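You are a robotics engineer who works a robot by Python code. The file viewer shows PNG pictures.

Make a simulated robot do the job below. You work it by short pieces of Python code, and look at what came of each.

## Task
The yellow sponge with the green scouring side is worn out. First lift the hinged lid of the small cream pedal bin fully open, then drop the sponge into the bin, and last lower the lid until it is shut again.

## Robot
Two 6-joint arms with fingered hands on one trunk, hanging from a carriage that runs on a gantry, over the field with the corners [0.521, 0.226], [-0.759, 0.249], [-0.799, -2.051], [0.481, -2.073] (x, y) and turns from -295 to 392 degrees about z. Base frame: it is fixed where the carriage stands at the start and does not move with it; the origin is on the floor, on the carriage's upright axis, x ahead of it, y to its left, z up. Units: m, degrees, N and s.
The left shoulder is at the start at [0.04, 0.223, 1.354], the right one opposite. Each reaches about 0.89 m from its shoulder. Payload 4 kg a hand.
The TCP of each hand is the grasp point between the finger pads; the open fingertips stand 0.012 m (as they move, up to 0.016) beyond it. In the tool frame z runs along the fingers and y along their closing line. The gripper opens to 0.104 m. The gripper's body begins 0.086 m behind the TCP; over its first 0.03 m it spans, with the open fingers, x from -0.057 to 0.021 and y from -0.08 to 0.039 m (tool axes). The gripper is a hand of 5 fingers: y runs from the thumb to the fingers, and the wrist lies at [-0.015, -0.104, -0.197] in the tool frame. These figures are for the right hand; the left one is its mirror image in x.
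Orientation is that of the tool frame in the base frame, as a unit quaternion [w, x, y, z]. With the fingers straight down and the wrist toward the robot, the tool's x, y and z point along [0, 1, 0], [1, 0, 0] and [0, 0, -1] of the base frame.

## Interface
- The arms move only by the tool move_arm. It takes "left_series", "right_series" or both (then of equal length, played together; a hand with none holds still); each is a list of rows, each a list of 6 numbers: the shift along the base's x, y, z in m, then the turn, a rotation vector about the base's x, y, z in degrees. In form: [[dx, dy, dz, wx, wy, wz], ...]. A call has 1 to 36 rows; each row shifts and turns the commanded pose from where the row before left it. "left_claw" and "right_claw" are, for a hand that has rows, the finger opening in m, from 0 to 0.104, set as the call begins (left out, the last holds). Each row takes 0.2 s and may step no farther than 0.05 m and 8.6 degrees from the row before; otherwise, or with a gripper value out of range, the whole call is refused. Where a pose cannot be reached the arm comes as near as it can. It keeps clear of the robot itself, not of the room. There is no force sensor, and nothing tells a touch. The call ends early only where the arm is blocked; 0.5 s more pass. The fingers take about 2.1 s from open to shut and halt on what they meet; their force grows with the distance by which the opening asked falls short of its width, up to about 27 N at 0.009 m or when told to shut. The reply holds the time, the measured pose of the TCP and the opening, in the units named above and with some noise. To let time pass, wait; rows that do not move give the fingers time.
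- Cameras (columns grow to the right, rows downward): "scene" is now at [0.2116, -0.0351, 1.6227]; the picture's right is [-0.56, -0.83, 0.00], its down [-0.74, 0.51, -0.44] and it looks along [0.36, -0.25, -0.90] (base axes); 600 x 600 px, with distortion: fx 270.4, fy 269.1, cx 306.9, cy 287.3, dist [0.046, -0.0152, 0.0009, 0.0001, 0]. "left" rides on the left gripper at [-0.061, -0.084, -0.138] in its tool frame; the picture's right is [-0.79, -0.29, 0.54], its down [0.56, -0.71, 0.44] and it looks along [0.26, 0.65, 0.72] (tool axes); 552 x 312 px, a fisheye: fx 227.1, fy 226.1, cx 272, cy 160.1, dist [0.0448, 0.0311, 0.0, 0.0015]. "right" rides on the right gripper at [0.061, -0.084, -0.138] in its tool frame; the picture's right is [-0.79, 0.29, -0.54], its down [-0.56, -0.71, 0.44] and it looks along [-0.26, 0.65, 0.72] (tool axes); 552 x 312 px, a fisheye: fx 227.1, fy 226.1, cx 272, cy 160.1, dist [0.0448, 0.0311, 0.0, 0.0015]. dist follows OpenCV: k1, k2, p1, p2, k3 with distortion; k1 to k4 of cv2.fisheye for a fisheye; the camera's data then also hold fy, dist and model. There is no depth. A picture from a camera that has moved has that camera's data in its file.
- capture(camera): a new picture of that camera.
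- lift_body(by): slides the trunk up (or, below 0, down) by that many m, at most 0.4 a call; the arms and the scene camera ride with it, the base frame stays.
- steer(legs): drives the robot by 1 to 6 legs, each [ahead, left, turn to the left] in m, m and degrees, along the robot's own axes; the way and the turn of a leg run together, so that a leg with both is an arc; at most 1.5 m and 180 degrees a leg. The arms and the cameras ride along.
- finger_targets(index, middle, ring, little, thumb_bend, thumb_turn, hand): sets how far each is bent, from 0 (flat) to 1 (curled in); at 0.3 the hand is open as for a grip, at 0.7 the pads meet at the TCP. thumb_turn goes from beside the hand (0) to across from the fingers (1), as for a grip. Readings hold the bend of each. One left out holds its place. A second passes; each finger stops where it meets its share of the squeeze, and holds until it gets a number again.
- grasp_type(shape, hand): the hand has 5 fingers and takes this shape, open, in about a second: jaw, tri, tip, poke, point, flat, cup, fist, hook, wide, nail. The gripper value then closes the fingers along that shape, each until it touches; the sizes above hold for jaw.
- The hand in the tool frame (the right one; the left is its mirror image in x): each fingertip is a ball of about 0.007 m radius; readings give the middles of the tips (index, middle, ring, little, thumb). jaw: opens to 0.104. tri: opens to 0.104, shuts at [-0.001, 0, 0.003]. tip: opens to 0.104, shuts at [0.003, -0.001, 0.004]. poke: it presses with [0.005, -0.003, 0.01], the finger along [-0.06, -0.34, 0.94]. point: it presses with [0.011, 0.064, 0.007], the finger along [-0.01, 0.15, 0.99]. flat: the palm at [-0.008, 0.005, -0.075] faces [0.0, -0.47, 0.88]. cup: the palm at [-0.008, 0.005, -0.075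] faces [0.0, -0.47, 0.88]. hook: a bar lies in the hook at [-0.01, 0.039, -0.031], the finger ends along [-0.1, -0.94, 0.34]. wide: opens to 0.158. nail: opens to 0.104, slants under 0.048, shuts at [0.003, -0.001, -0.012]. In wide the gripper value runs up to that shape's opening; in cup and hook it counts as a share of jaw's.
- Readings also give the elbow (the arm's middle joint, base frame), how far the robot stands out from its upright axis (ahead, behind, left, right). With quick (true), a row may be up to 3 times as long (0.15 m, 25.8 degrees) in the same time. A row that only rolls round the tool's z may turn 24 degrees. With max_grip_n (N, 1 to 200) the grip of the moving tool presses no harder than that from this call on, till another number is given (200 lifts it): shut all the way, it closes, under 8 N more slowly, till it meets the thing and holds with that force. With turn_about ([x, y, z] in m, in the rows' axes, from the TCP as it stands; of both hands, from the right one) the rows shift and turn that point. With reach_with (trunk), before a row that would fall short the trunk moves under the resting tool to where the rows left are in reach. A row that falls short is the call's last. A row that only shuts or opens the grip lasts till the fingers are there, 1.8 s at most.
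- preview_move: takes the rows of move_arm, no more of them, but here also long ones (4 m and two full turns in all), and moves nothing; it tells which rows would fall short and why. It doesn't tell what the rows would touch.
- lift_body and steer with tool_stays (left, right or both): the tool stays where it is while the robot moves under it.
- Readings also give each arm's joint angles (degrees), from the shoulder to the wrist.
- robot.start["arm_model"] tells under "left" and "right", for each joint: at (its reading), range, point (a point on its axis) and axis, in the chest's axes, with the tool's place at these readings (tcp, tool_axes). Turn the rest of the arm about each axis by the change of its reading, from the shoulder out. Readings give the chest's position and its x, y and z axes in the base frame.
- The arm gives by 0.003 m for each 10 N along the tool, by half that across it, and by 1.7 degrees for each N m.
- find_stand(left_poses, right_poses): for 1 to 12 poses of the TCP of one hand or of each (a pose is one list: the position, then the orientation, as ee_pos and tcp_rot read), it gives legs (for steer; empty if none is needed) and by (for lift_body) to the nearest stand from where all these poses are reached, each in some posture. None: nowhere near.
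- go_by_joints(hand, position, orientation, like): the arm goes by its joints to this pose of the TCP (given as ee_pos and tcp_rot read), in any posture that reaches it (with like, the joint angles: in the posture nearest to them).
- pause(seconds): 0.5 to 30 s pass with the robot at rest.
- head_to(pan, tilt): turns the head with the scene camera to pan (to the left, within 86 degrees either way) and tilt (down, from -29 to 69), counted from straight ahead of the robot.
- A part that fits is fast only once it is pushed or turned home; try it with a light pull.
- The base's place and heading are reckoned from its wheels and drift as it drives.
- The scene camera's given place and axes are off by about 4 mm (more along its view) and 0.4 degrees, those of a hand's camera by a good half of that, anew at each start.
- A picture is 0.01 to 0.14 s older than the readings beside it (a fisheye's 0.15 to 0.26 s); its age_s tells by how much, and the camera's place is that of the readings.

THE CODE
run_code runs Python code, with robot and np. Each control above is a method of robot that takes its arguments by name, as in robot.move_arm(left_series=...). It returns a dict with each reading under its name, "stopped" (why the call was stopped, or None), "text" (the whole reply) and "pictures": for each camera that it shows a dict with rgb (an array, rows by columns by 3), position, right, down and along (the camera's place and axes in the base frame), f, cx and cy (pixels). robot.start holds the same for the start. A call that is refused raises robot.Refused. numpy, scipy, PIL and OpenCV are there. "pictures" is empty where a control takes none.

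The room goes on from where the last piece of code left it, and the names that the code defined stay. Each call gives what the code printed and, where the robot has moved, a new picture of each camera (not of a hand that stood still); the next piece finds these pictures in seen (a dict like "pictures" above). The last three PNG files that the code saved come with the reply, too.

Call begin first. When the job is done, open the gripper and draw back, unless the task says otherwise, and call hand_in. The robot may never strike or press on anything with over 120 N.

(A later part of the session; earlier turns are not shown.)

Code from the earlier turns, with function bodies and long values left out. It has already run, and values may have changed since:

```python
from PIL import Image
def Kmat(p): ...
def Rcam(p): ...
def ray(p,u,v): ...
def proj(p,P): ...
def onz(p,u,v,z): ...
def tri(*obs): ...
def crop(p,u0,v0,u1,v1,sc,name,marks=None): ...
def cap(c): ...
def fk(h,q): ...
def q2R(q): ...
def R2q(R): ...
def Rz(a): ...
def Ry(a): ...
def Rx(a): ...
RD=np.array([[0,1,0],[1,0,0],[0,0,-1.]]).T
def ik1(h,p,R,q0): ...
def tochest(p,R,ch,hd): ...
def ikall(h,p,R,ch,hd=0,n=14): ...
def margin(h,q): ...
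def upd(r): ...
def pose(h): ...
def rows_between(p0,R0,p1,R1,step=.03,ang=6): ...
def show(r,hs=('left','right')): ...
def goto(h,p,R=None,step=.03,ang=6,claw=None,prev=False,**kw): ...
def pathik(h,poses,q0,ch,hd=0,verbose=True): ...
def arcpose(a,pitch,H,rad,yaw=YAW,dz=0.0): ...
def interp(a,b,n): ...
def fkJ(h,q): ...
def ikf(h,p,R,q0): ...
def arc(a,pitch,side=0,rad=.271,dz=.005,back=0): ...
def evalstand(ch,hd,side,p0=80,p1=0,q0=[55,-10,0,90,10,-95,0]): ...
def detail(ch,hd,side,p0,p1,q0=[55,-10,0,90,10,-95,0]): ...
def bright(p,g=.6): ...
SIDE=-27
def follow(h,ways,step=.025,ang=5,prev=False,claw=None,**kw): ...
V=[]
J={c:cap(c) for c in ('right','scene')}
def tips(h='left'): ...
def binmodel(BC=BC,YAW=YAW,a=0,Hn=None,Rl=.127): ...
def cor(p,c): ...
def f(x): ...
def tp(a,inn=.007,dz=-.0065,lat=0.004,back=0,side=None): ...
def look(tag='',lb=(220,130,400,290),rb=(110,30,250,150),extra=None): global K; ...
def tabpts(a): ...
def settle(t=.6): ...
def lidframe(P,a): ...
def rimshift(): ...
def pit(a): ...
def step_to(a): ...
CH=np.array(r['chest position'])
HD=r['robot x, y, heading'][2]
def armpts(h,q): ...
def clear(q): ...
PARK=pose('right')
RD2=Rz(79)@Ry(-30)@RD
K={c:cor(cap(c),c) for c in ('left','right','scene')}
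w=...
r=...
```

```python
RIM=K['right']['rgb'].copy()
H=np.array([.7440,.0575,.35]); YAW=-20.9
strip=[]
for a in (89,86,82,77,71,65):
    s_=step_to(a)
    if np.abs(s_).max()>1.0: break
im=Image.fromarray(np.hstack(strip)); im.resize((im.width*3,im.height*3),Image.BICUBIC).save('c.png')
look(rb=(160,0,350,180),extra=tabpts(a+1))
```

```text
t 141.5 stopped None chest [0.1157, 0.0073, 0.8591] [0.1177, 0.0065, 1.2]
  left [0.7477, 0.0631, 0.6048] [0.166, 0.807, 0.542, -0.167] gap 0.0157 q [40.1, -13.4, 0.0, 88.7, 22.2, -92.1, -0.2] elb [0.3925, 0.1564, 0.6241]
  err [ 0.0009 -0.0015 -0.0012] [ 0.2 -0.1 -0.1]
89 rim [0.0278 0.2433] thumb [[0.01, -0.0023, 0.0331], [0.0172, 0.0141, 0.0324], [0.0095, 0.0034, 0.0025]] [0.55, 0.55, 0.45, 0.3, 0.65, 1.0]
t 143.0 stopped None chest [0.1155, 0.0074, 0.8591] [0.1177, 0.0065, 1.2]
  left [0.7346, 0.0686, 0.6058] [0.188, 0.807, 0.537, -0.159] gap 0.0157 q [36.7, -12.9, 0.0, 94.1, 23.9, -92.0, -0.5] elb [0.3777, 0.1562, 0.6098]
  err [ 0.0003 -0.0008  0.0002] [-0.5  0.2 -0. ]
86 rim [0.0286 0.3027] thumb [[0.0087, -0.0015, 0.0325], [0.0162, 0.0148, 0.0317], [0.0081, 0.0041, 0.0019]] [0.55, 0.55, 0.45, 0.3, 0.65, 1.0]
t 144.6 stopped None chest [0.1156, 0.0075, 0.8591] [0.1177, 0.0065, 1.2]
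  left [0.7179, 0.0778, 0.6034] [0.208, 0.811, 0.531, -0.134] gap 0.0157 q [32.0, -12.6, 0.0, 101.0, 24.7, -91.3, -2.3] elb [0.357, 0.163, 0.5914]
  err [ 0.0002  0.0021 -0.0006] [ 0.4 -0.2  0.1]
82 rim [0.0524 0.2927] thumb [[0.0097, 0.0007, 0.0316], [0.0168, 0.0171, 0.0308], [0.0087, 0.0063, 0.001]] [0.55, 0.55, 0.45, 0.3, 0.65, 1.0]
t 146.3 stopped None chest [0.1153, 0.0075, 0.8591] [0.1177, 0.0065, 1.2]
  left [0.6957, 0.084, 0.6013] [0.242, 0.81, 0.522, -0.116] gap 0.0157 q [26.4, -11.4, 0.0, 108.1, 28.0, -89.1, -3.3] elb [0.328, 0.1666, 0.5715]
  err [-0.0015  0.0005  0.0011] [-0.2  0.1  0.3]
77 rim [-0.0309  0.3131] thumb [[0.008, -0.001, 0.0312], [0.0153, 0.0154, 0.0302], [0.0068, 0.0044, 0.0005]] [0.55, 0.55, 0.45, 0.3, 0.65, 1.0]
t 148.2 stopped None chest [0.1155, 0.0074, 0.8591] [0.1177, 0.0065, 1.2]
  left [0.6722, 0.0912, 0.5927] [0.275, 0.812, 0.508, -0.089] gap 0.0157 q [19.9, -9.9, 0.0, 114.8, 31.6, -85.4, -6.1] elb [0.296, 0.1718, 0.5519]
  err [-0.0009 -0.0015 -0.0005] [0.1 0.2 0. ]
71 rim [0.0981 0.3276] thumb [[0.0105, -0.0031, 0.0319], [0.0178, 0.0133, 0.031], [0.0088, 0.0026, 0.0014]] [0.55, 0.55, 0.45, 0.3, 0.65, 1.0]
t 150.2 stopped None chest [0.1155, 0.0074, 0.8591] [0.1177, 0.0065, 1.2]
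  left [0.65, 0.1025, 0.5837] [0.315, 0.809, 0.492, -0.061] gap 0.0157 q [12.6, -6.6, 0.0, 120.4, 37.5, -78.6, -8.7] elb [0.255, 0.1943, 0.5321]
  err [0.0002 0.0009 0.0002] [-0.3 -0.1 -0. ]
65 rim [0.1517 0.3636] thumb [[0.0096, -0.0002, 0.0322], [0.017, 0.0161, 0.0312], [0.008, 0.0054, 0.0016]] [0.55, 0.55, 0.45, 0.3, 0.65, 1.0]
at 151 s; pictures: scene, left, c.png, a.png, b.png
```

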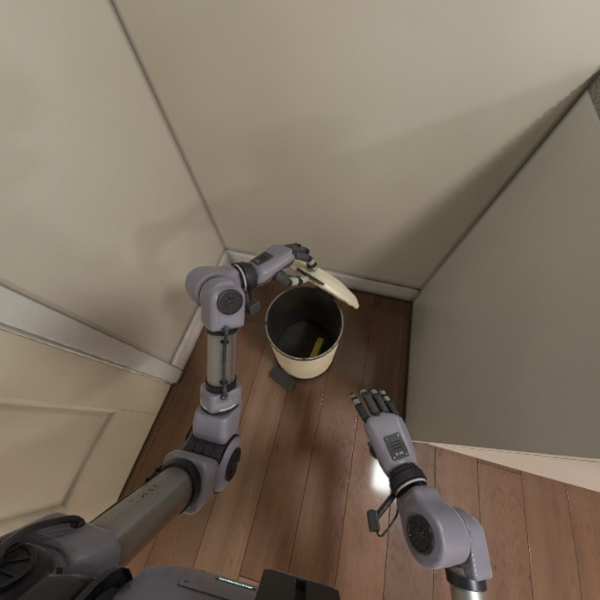

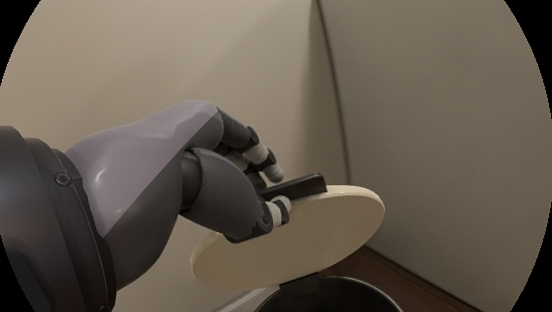

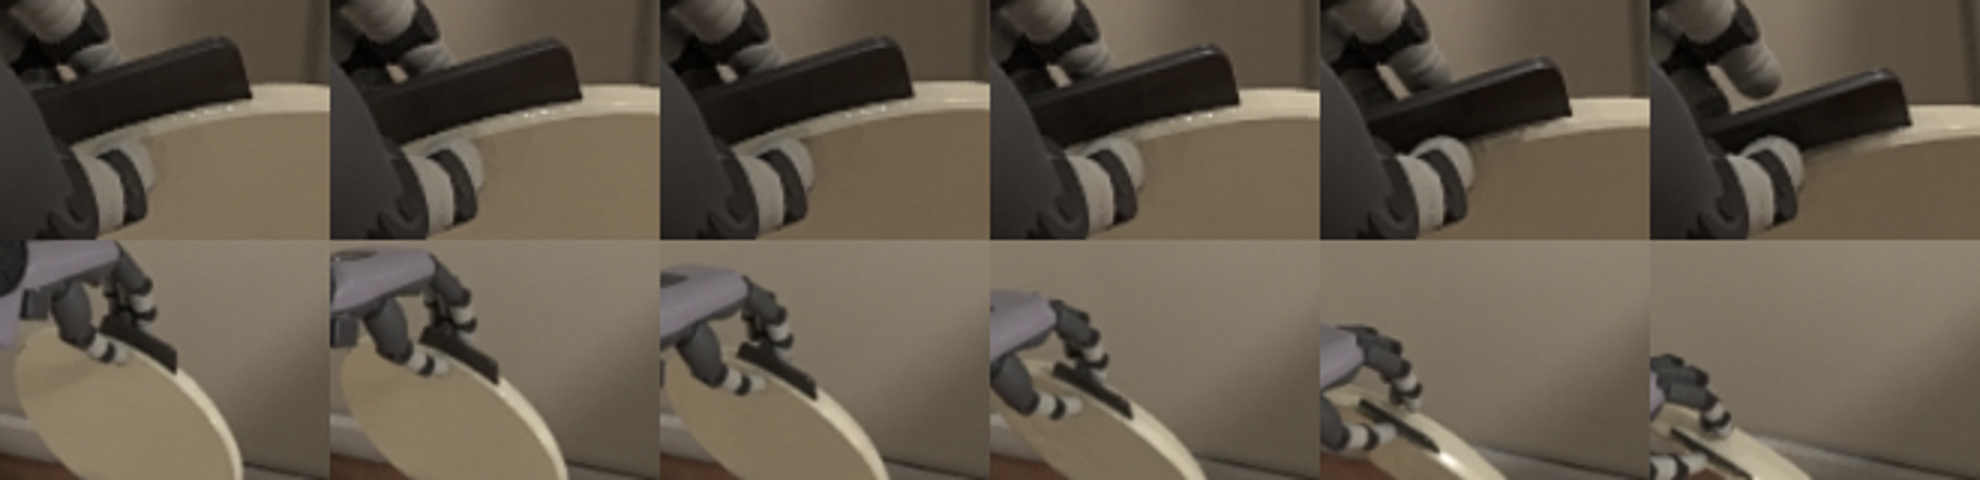

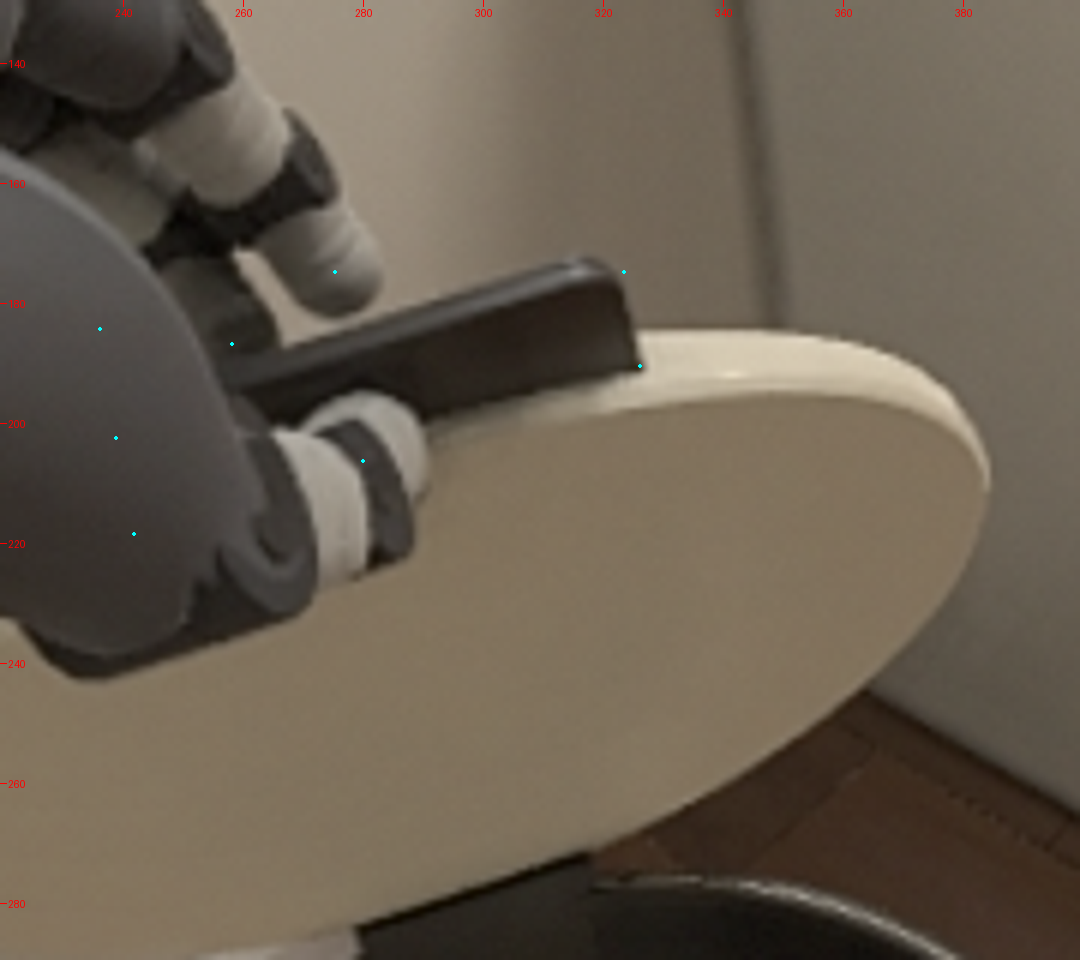

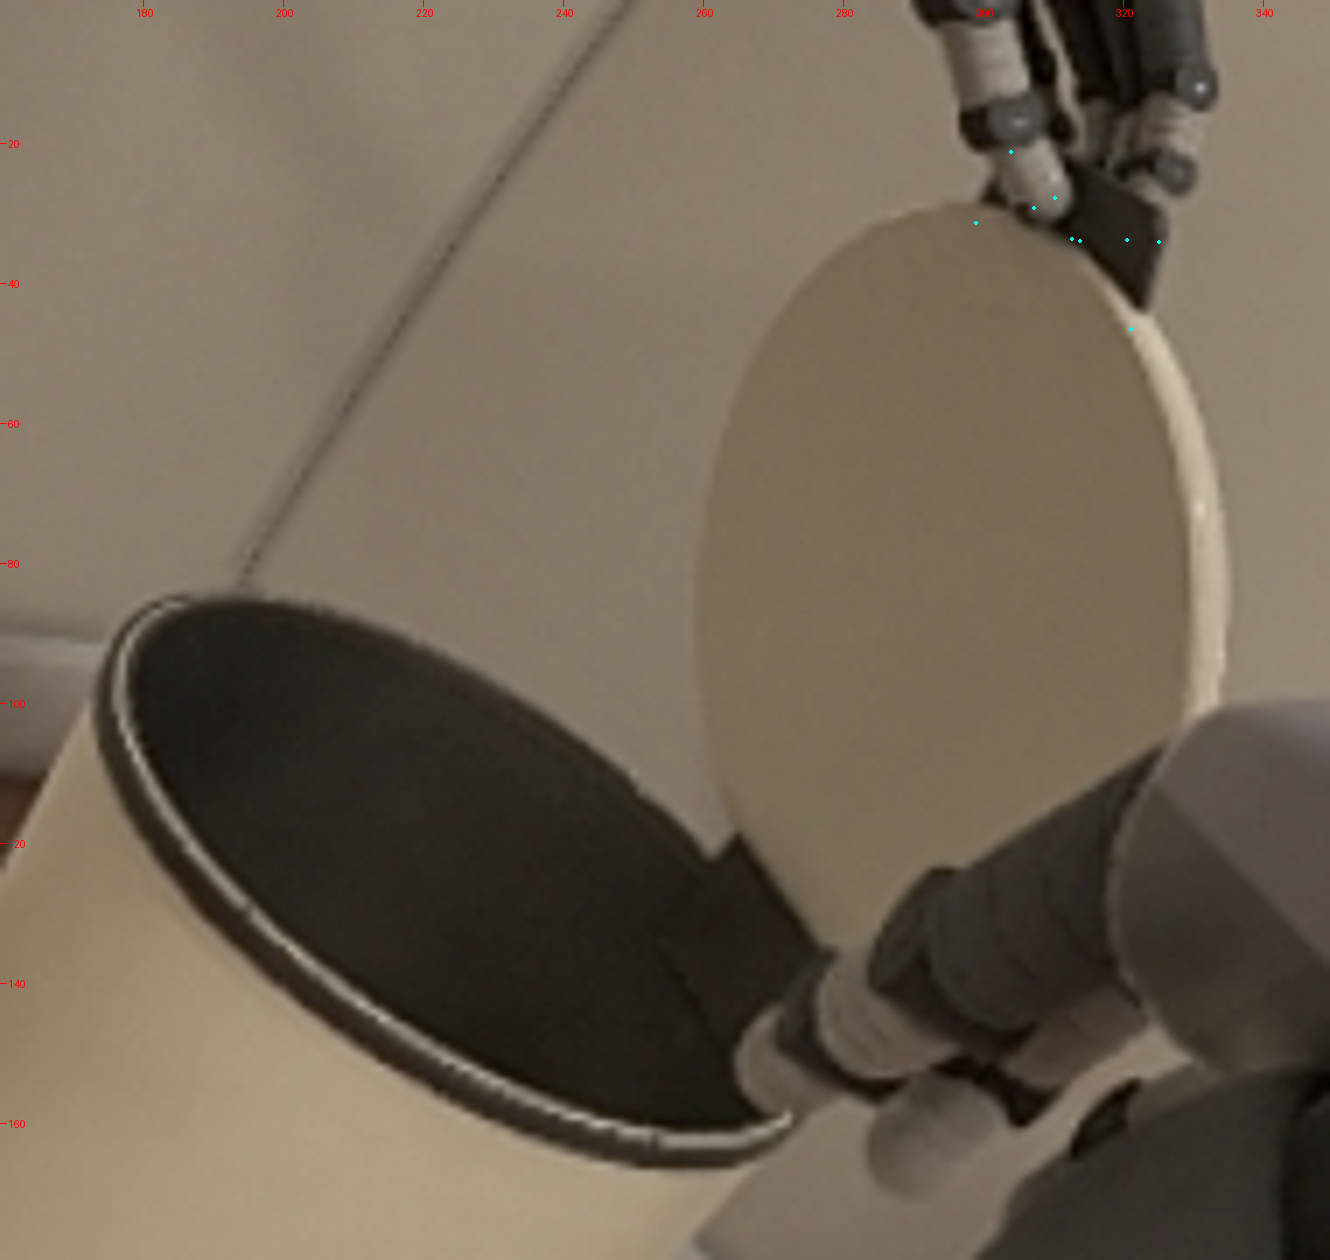

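```python
w=[tp(a,inn=.0125) for a in np.arange(62,34.9,-3)]
if follow('left',w,step=.016,prev=True):
    r=follow('left',w,step=.016); r=settle(); print(lidframe(tips(),35)[4], rimshift())
look(rb=(160,0,320,180),extra=tabpts(36))
```

```text
10 every row is in reach
left fingertips at the last pose, as now bent (base frame): [[0.567, 0.123, 0.521], [0.578, 0.136, 0.516], [0.596, 0.149, 0.524], [0.613, 0.176, 0.539], [0.551, 0.135, 0.498]]
t 153.1 stopped None chest [0.1154, 0.0075, 0.8591] [0.1177, 0.0065, 1.2]
  left [0.5545, 0.1372, 0.5008] [0.479, 0.775, 0.405, 0.077] gap 0.0152 q [-16.5, 15.4, 0.0, 121.1, 92.2, -36.1, -56.0] elb [0.0873, 0.3204, 0.5329]
  err [-0.0001 -0.0008  0.001 ] [ 0.  -0.1 -0.1]
[0.0089 0.0038 0.0027] [0.3472 0.3552]
at 154 s; pictures: scene, left, a.png, b.png
```

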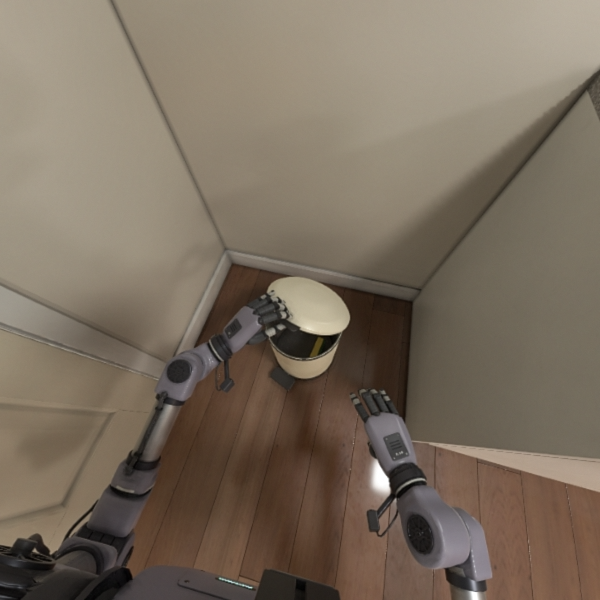

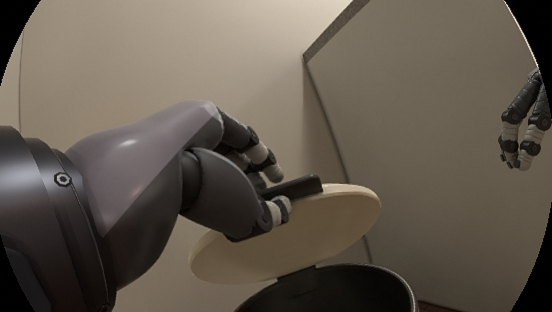

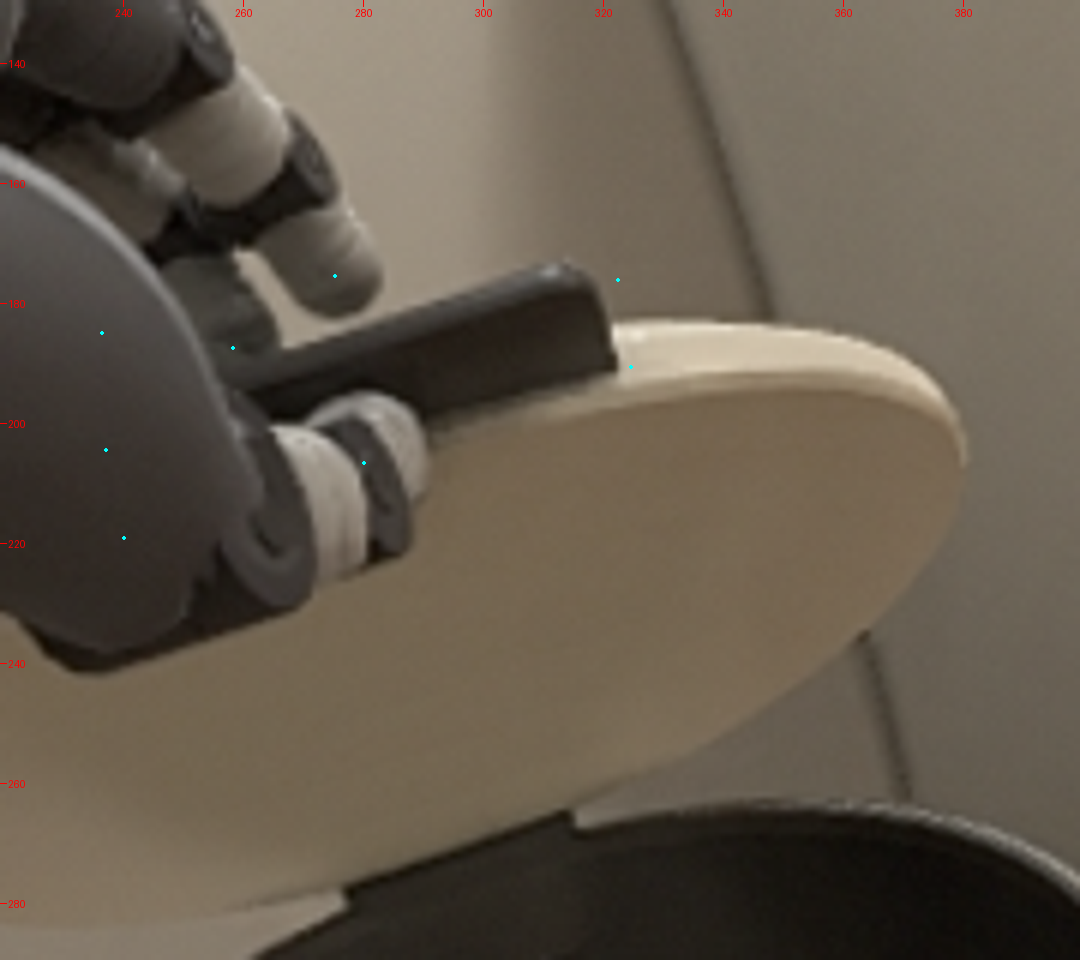

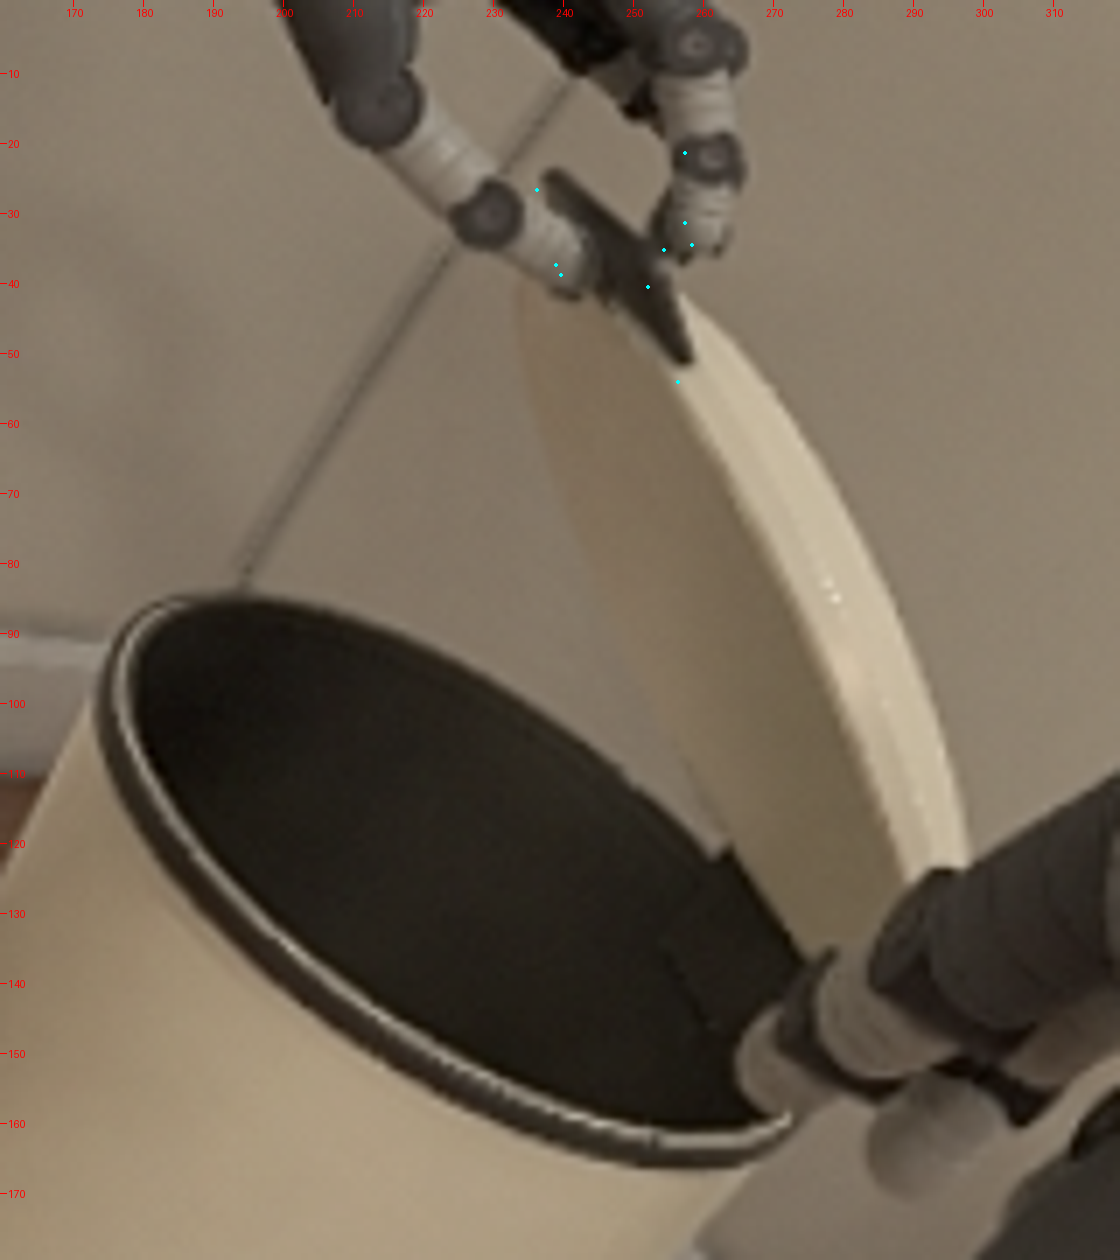

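```python
w=[tp(a,inn=.0125-.002*(a<15)) for a in np.arange(32,7.9,-3)]
r=follow('left',w,step=.016); r=settle(); print(lidframe(tips(),8), r['left_bend'])
look(rb=(120,0,300,180),extra=tabpts(9.5))
```

```text
t 155.8 stopped None chest [0.1154, 0.0063, 0.8594] [0.1177, 0.0065, 1.2]
  left [0.5115, 0.1542, 0.3907] [0.606, 0.704, 0.311, 0.199] gap 0.0156 q [-9.2, 15.5, 0.0, 72.0, 150.3, -71.7, -127.2] elb [0.1262, 0.3213, 0.5279]
  err [ 0.0009 -0.0006  0.0004] [-0.1 -0.1  0.5]
[[ 0.0133 -0.0014  0.0324]
 [ 0.0203  0.015   0.0307]
 [ 0.0258  0.033   0.0433]
 [ 0.0236  0.0647  0.0592]
 [ 0.0083  0.0041  0.0022]] [0.55, 0.55, 0.45, 0.3, 0.72, 1.0]
at 156 s; pictures: scene, left, a.png, b.png
```

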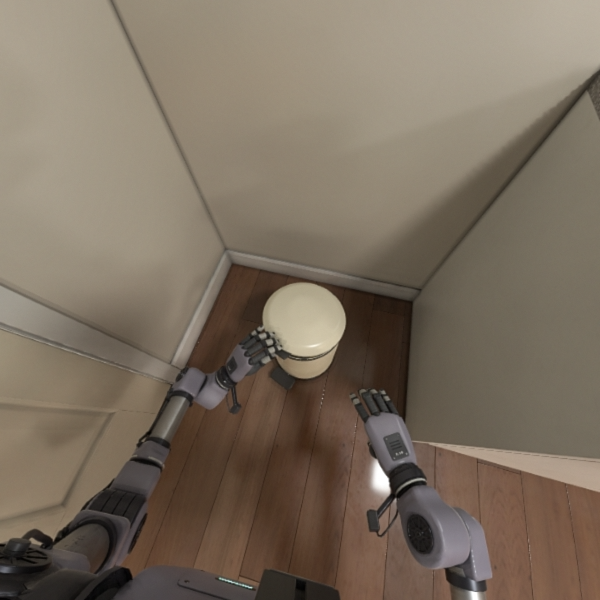

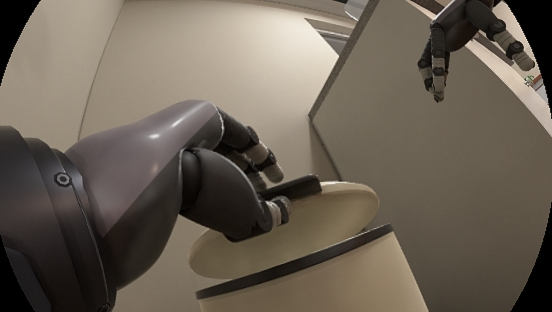

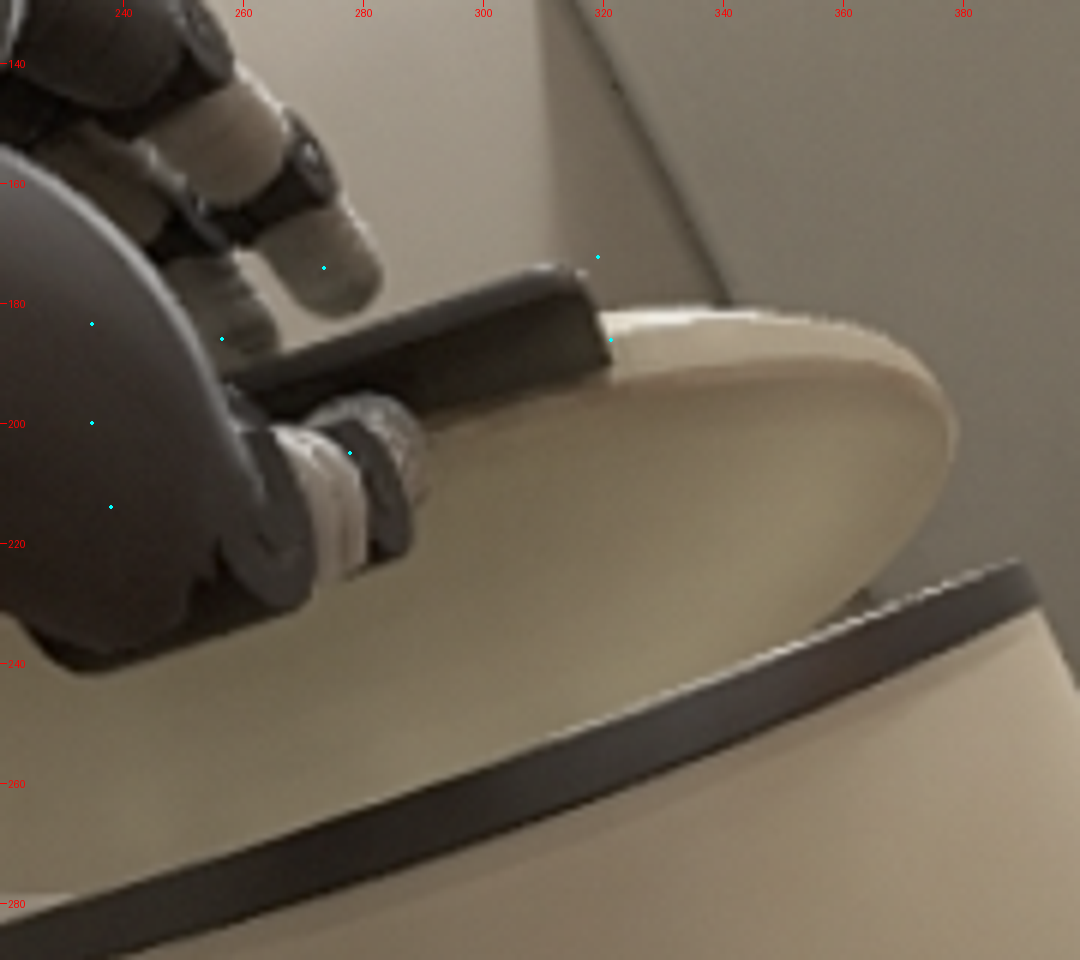

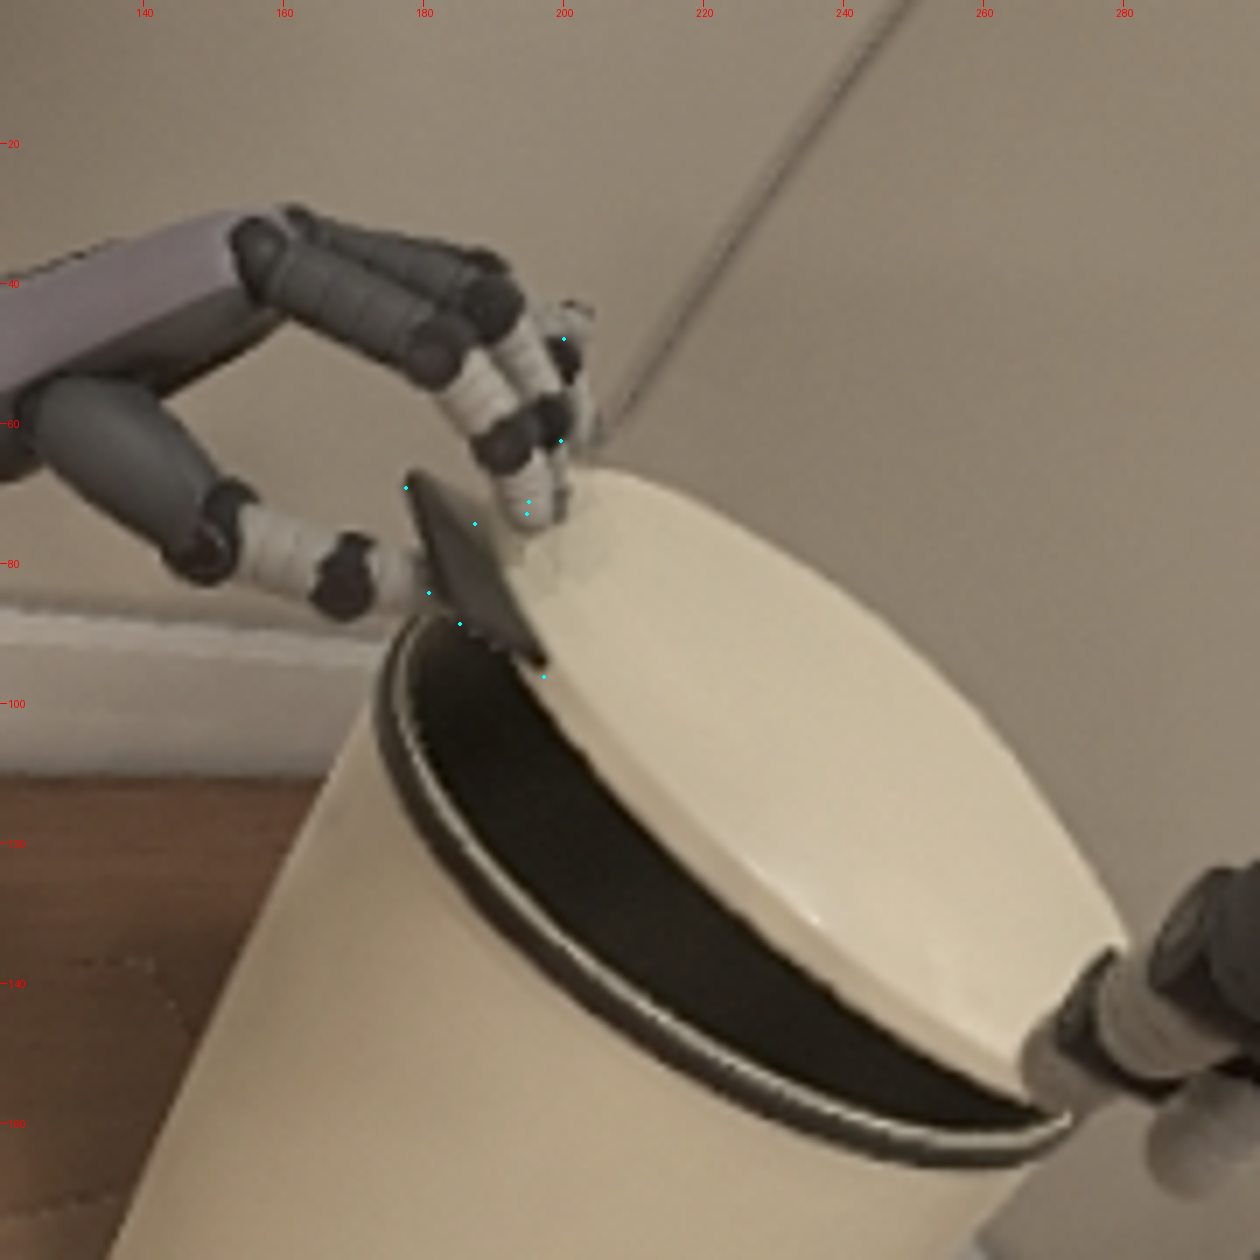

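```python
r=upd(robot.finger_targets(index=.44,middle=.44,ring=.38,hand='left')); r=settle()
w=[tp(5,inn=.0095),tp(2.5,inn=.009),tp(0,inn=.0085),tp(0,inn=.008,dz=-.019)]
if follow('left',w,step=.005,prev=True):
    r=follow('left',w,step=.005); r=settle(); print(lidframe(tips(),0), r['left_bend'])
look(rb=(120,20,300,180),extra=tabpts(0))
```

```text
12 every row is in reach
left fingertips at the last pose, as now bent (base frame): [[0.505, 0.146, 0.382], [0.519, 0.159, 0.38], [0.532, 0.175, 0.388], [0.539, 0.205, 0.395], [0.504, 0.154, 0.337]]
t 160.8 stopped None chest [0.1151, 0.0064, 0.8594] [0.1177, 0.0065, 1.2]
  left [0.5051, 0.1575, 0.3409] [0.64, 0.68, 0.273, 0.231] gap 0.0289 q [7.1, 12.3, 0.0, 34.1, 148.9, -97.9, -140.0] elb [0.2191, 0.3043, 0.5277]
  err [-0.0004  0.0008 -0.0014] [ 0.  -0.3 -0.3]
[[ 0.0095 -0.0024  0.0319]
 [ 0.0184  0.0161  0.0295]
 [ 0.025   0.0351  0.0371]
 [ 0.021   0.0654  0.0452]
 [ 0.0056  0.0051 -0.0122]] [0.44, 0.44, 0.38, 0.3, 0.71, 1.0]
at 161 s; pictures: scene, left, a.png, b.png
```

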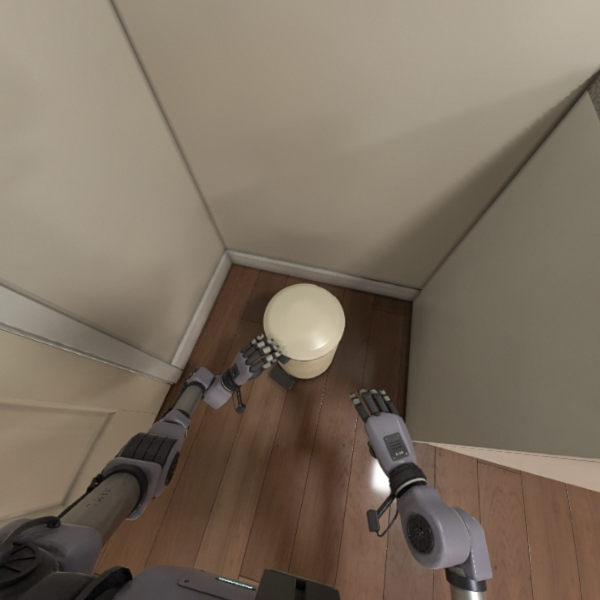

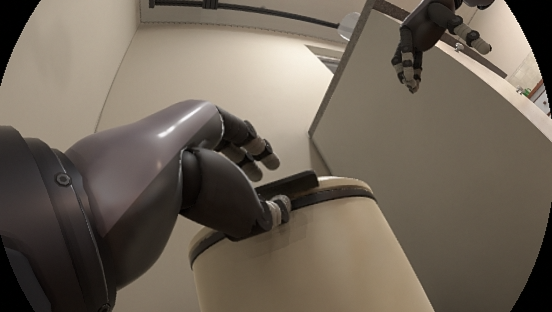

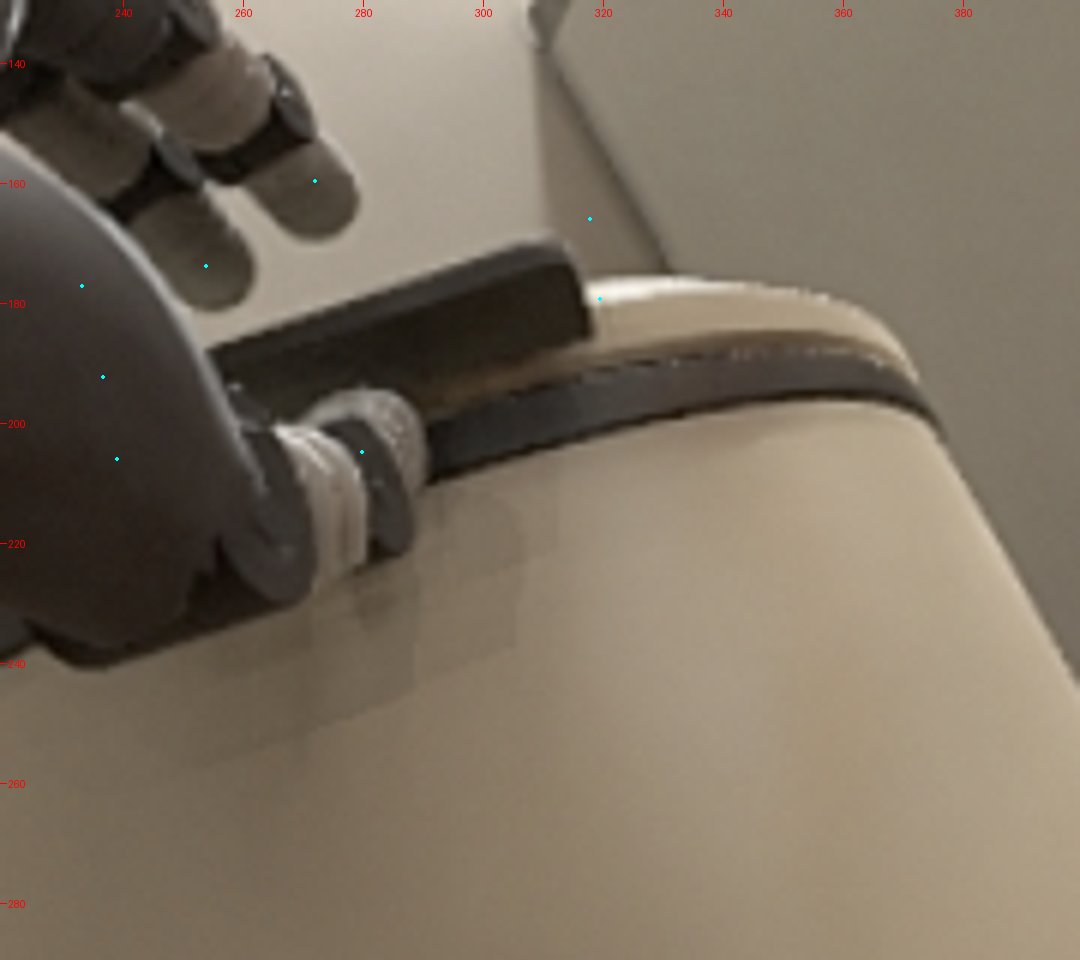

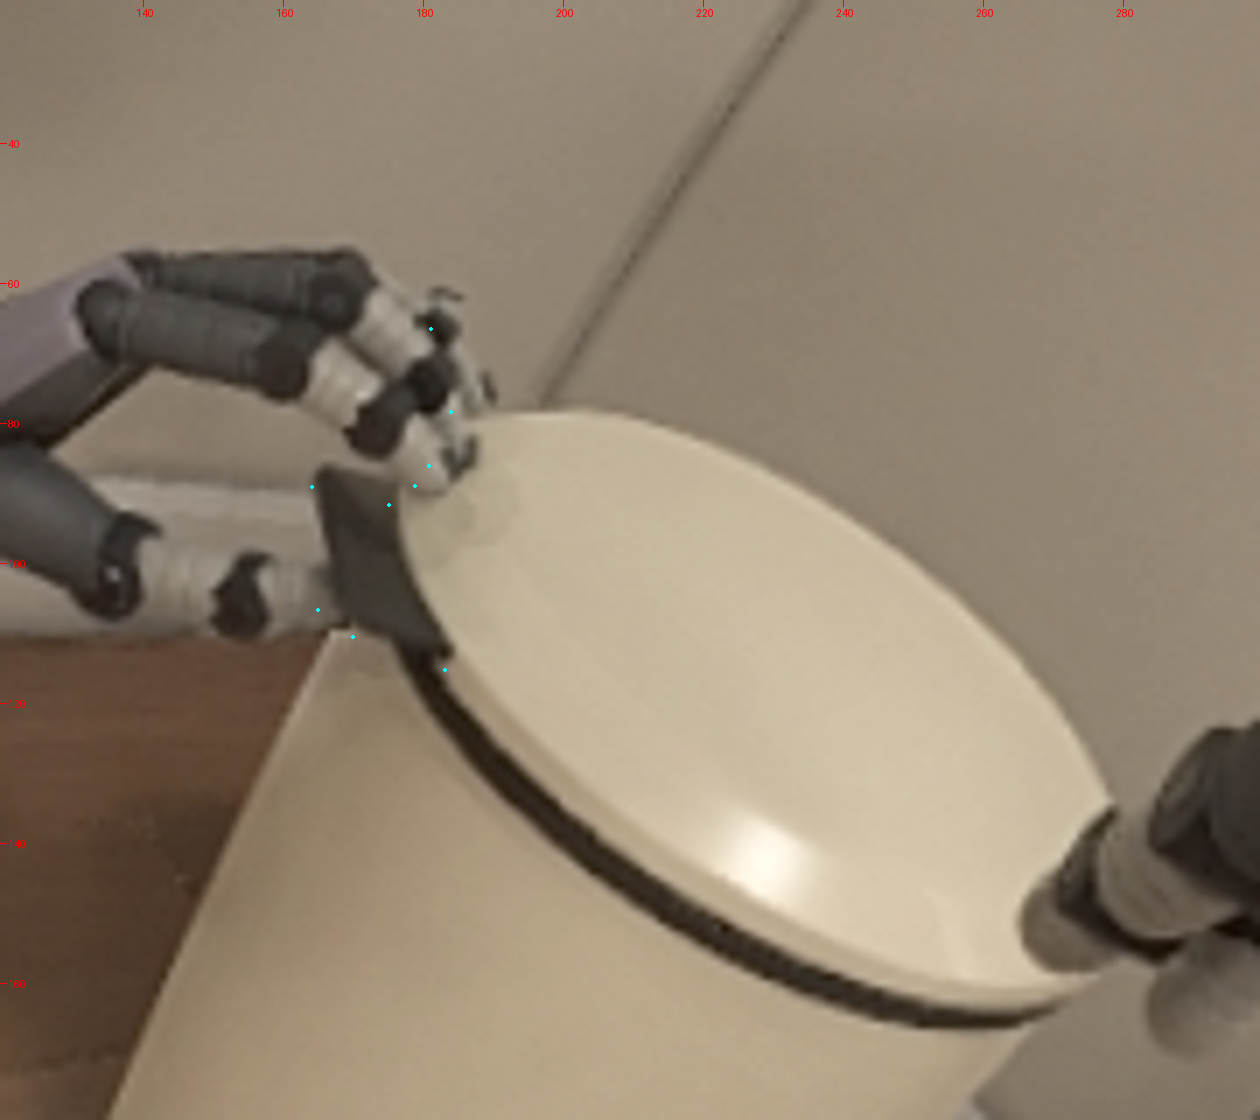

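```python
p,R=pose('left'); z=R[:,2].copy(); z[2]=0; z/=np.linalg.norm(z)
r=follow('left',[(p-.03*z-[0,0,.001],R)],step=.006)
r=follow('left',[arc(0,83,SIDE,back=.06)],step=.012); r=settle()
r=upd(robot.move_arm(left_series=[[0]*6]*2,left_claw=0.104)); r=settle(1.0); show(r)
K={c:cor(cap(c),c) for c in ('left','right','scene')}
def pair(a,b,box,sc,name):
    u0,v0,u1,v1=box; im=Image.fromarray(np.hstack([bright(a,.8)['rgb'][v0:v1,u0:u1],bright(b,.8)['rgb'][v0:v1,u0:u1]])); im.resize((im.width*sc,im.height*sc),Image.BICUBIC).save(name)
pair(V[3],K['left'],(280,180,400,260),7,'a.png'); pair(J['right'],K['right'],(150,65,290,185),6,'b.png'); pair(J['scene'],K['scene'],(255,275,355,400),7,'c.png')
```

```text
t 162.9 stopped None chest [0.1151, 0.0065, 0.8594] [0.1177, 0.0065, 1.2]
  left [0.485, 0.179, 0.3395] [0.64, 0.681, 0.272, 0.23] gap 0.0289 q [4.2, 14.6, 0.0, 36.2, 150.9, -99.2, -139.1] elb [0.2034, 0.3185, 0.5283]
  err [-0.0002 -0.0012 -0.0003] [ 0.   0.2 -0.2]
t 164.2 stopped None chest [0.115, 0.0067, 0.8594] [0.1177, 0.0065, 1.2]
  left [0.4511, 0.1983, 0.3601] [0.628, 0.689, 0.286, 0.223] gap 0.0289 q [-9.2, 18.8, 0.0, 57.3, 156.2, -89.5, -134.8] elb [0.1251, 0.336, 0.5331]
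  err [ 0.0001 -0.0003 -0.0014] [ 0.3 -0.   0.1]
t 171.2 stopped None chest [0.1152, 0.0064, 0.8594] [0.1177, 0.0065, 1.2]
  left [0.4519, 0.1981, 0.361] [0.629, 0.688, 0.286, 0.223] gap 0.0968 q [-9.0, 18.7, 0.0, 57.1, 156.2, -89.7, -134.8] elb [0.1291, 0.3401, 0.5322]
  right [0.3901, -0.095, 0.4389] [0.095, 0.496, 0.847, 0.166] gap 0.097 q [-43.5, 11.2, 0.0, 131.1, -138.6, 34.4, 140.5] elb [-0.0496, -0.2846, 0.5917]
at 172 s; pictures: scene, left, a.png, b.png, c.png
```

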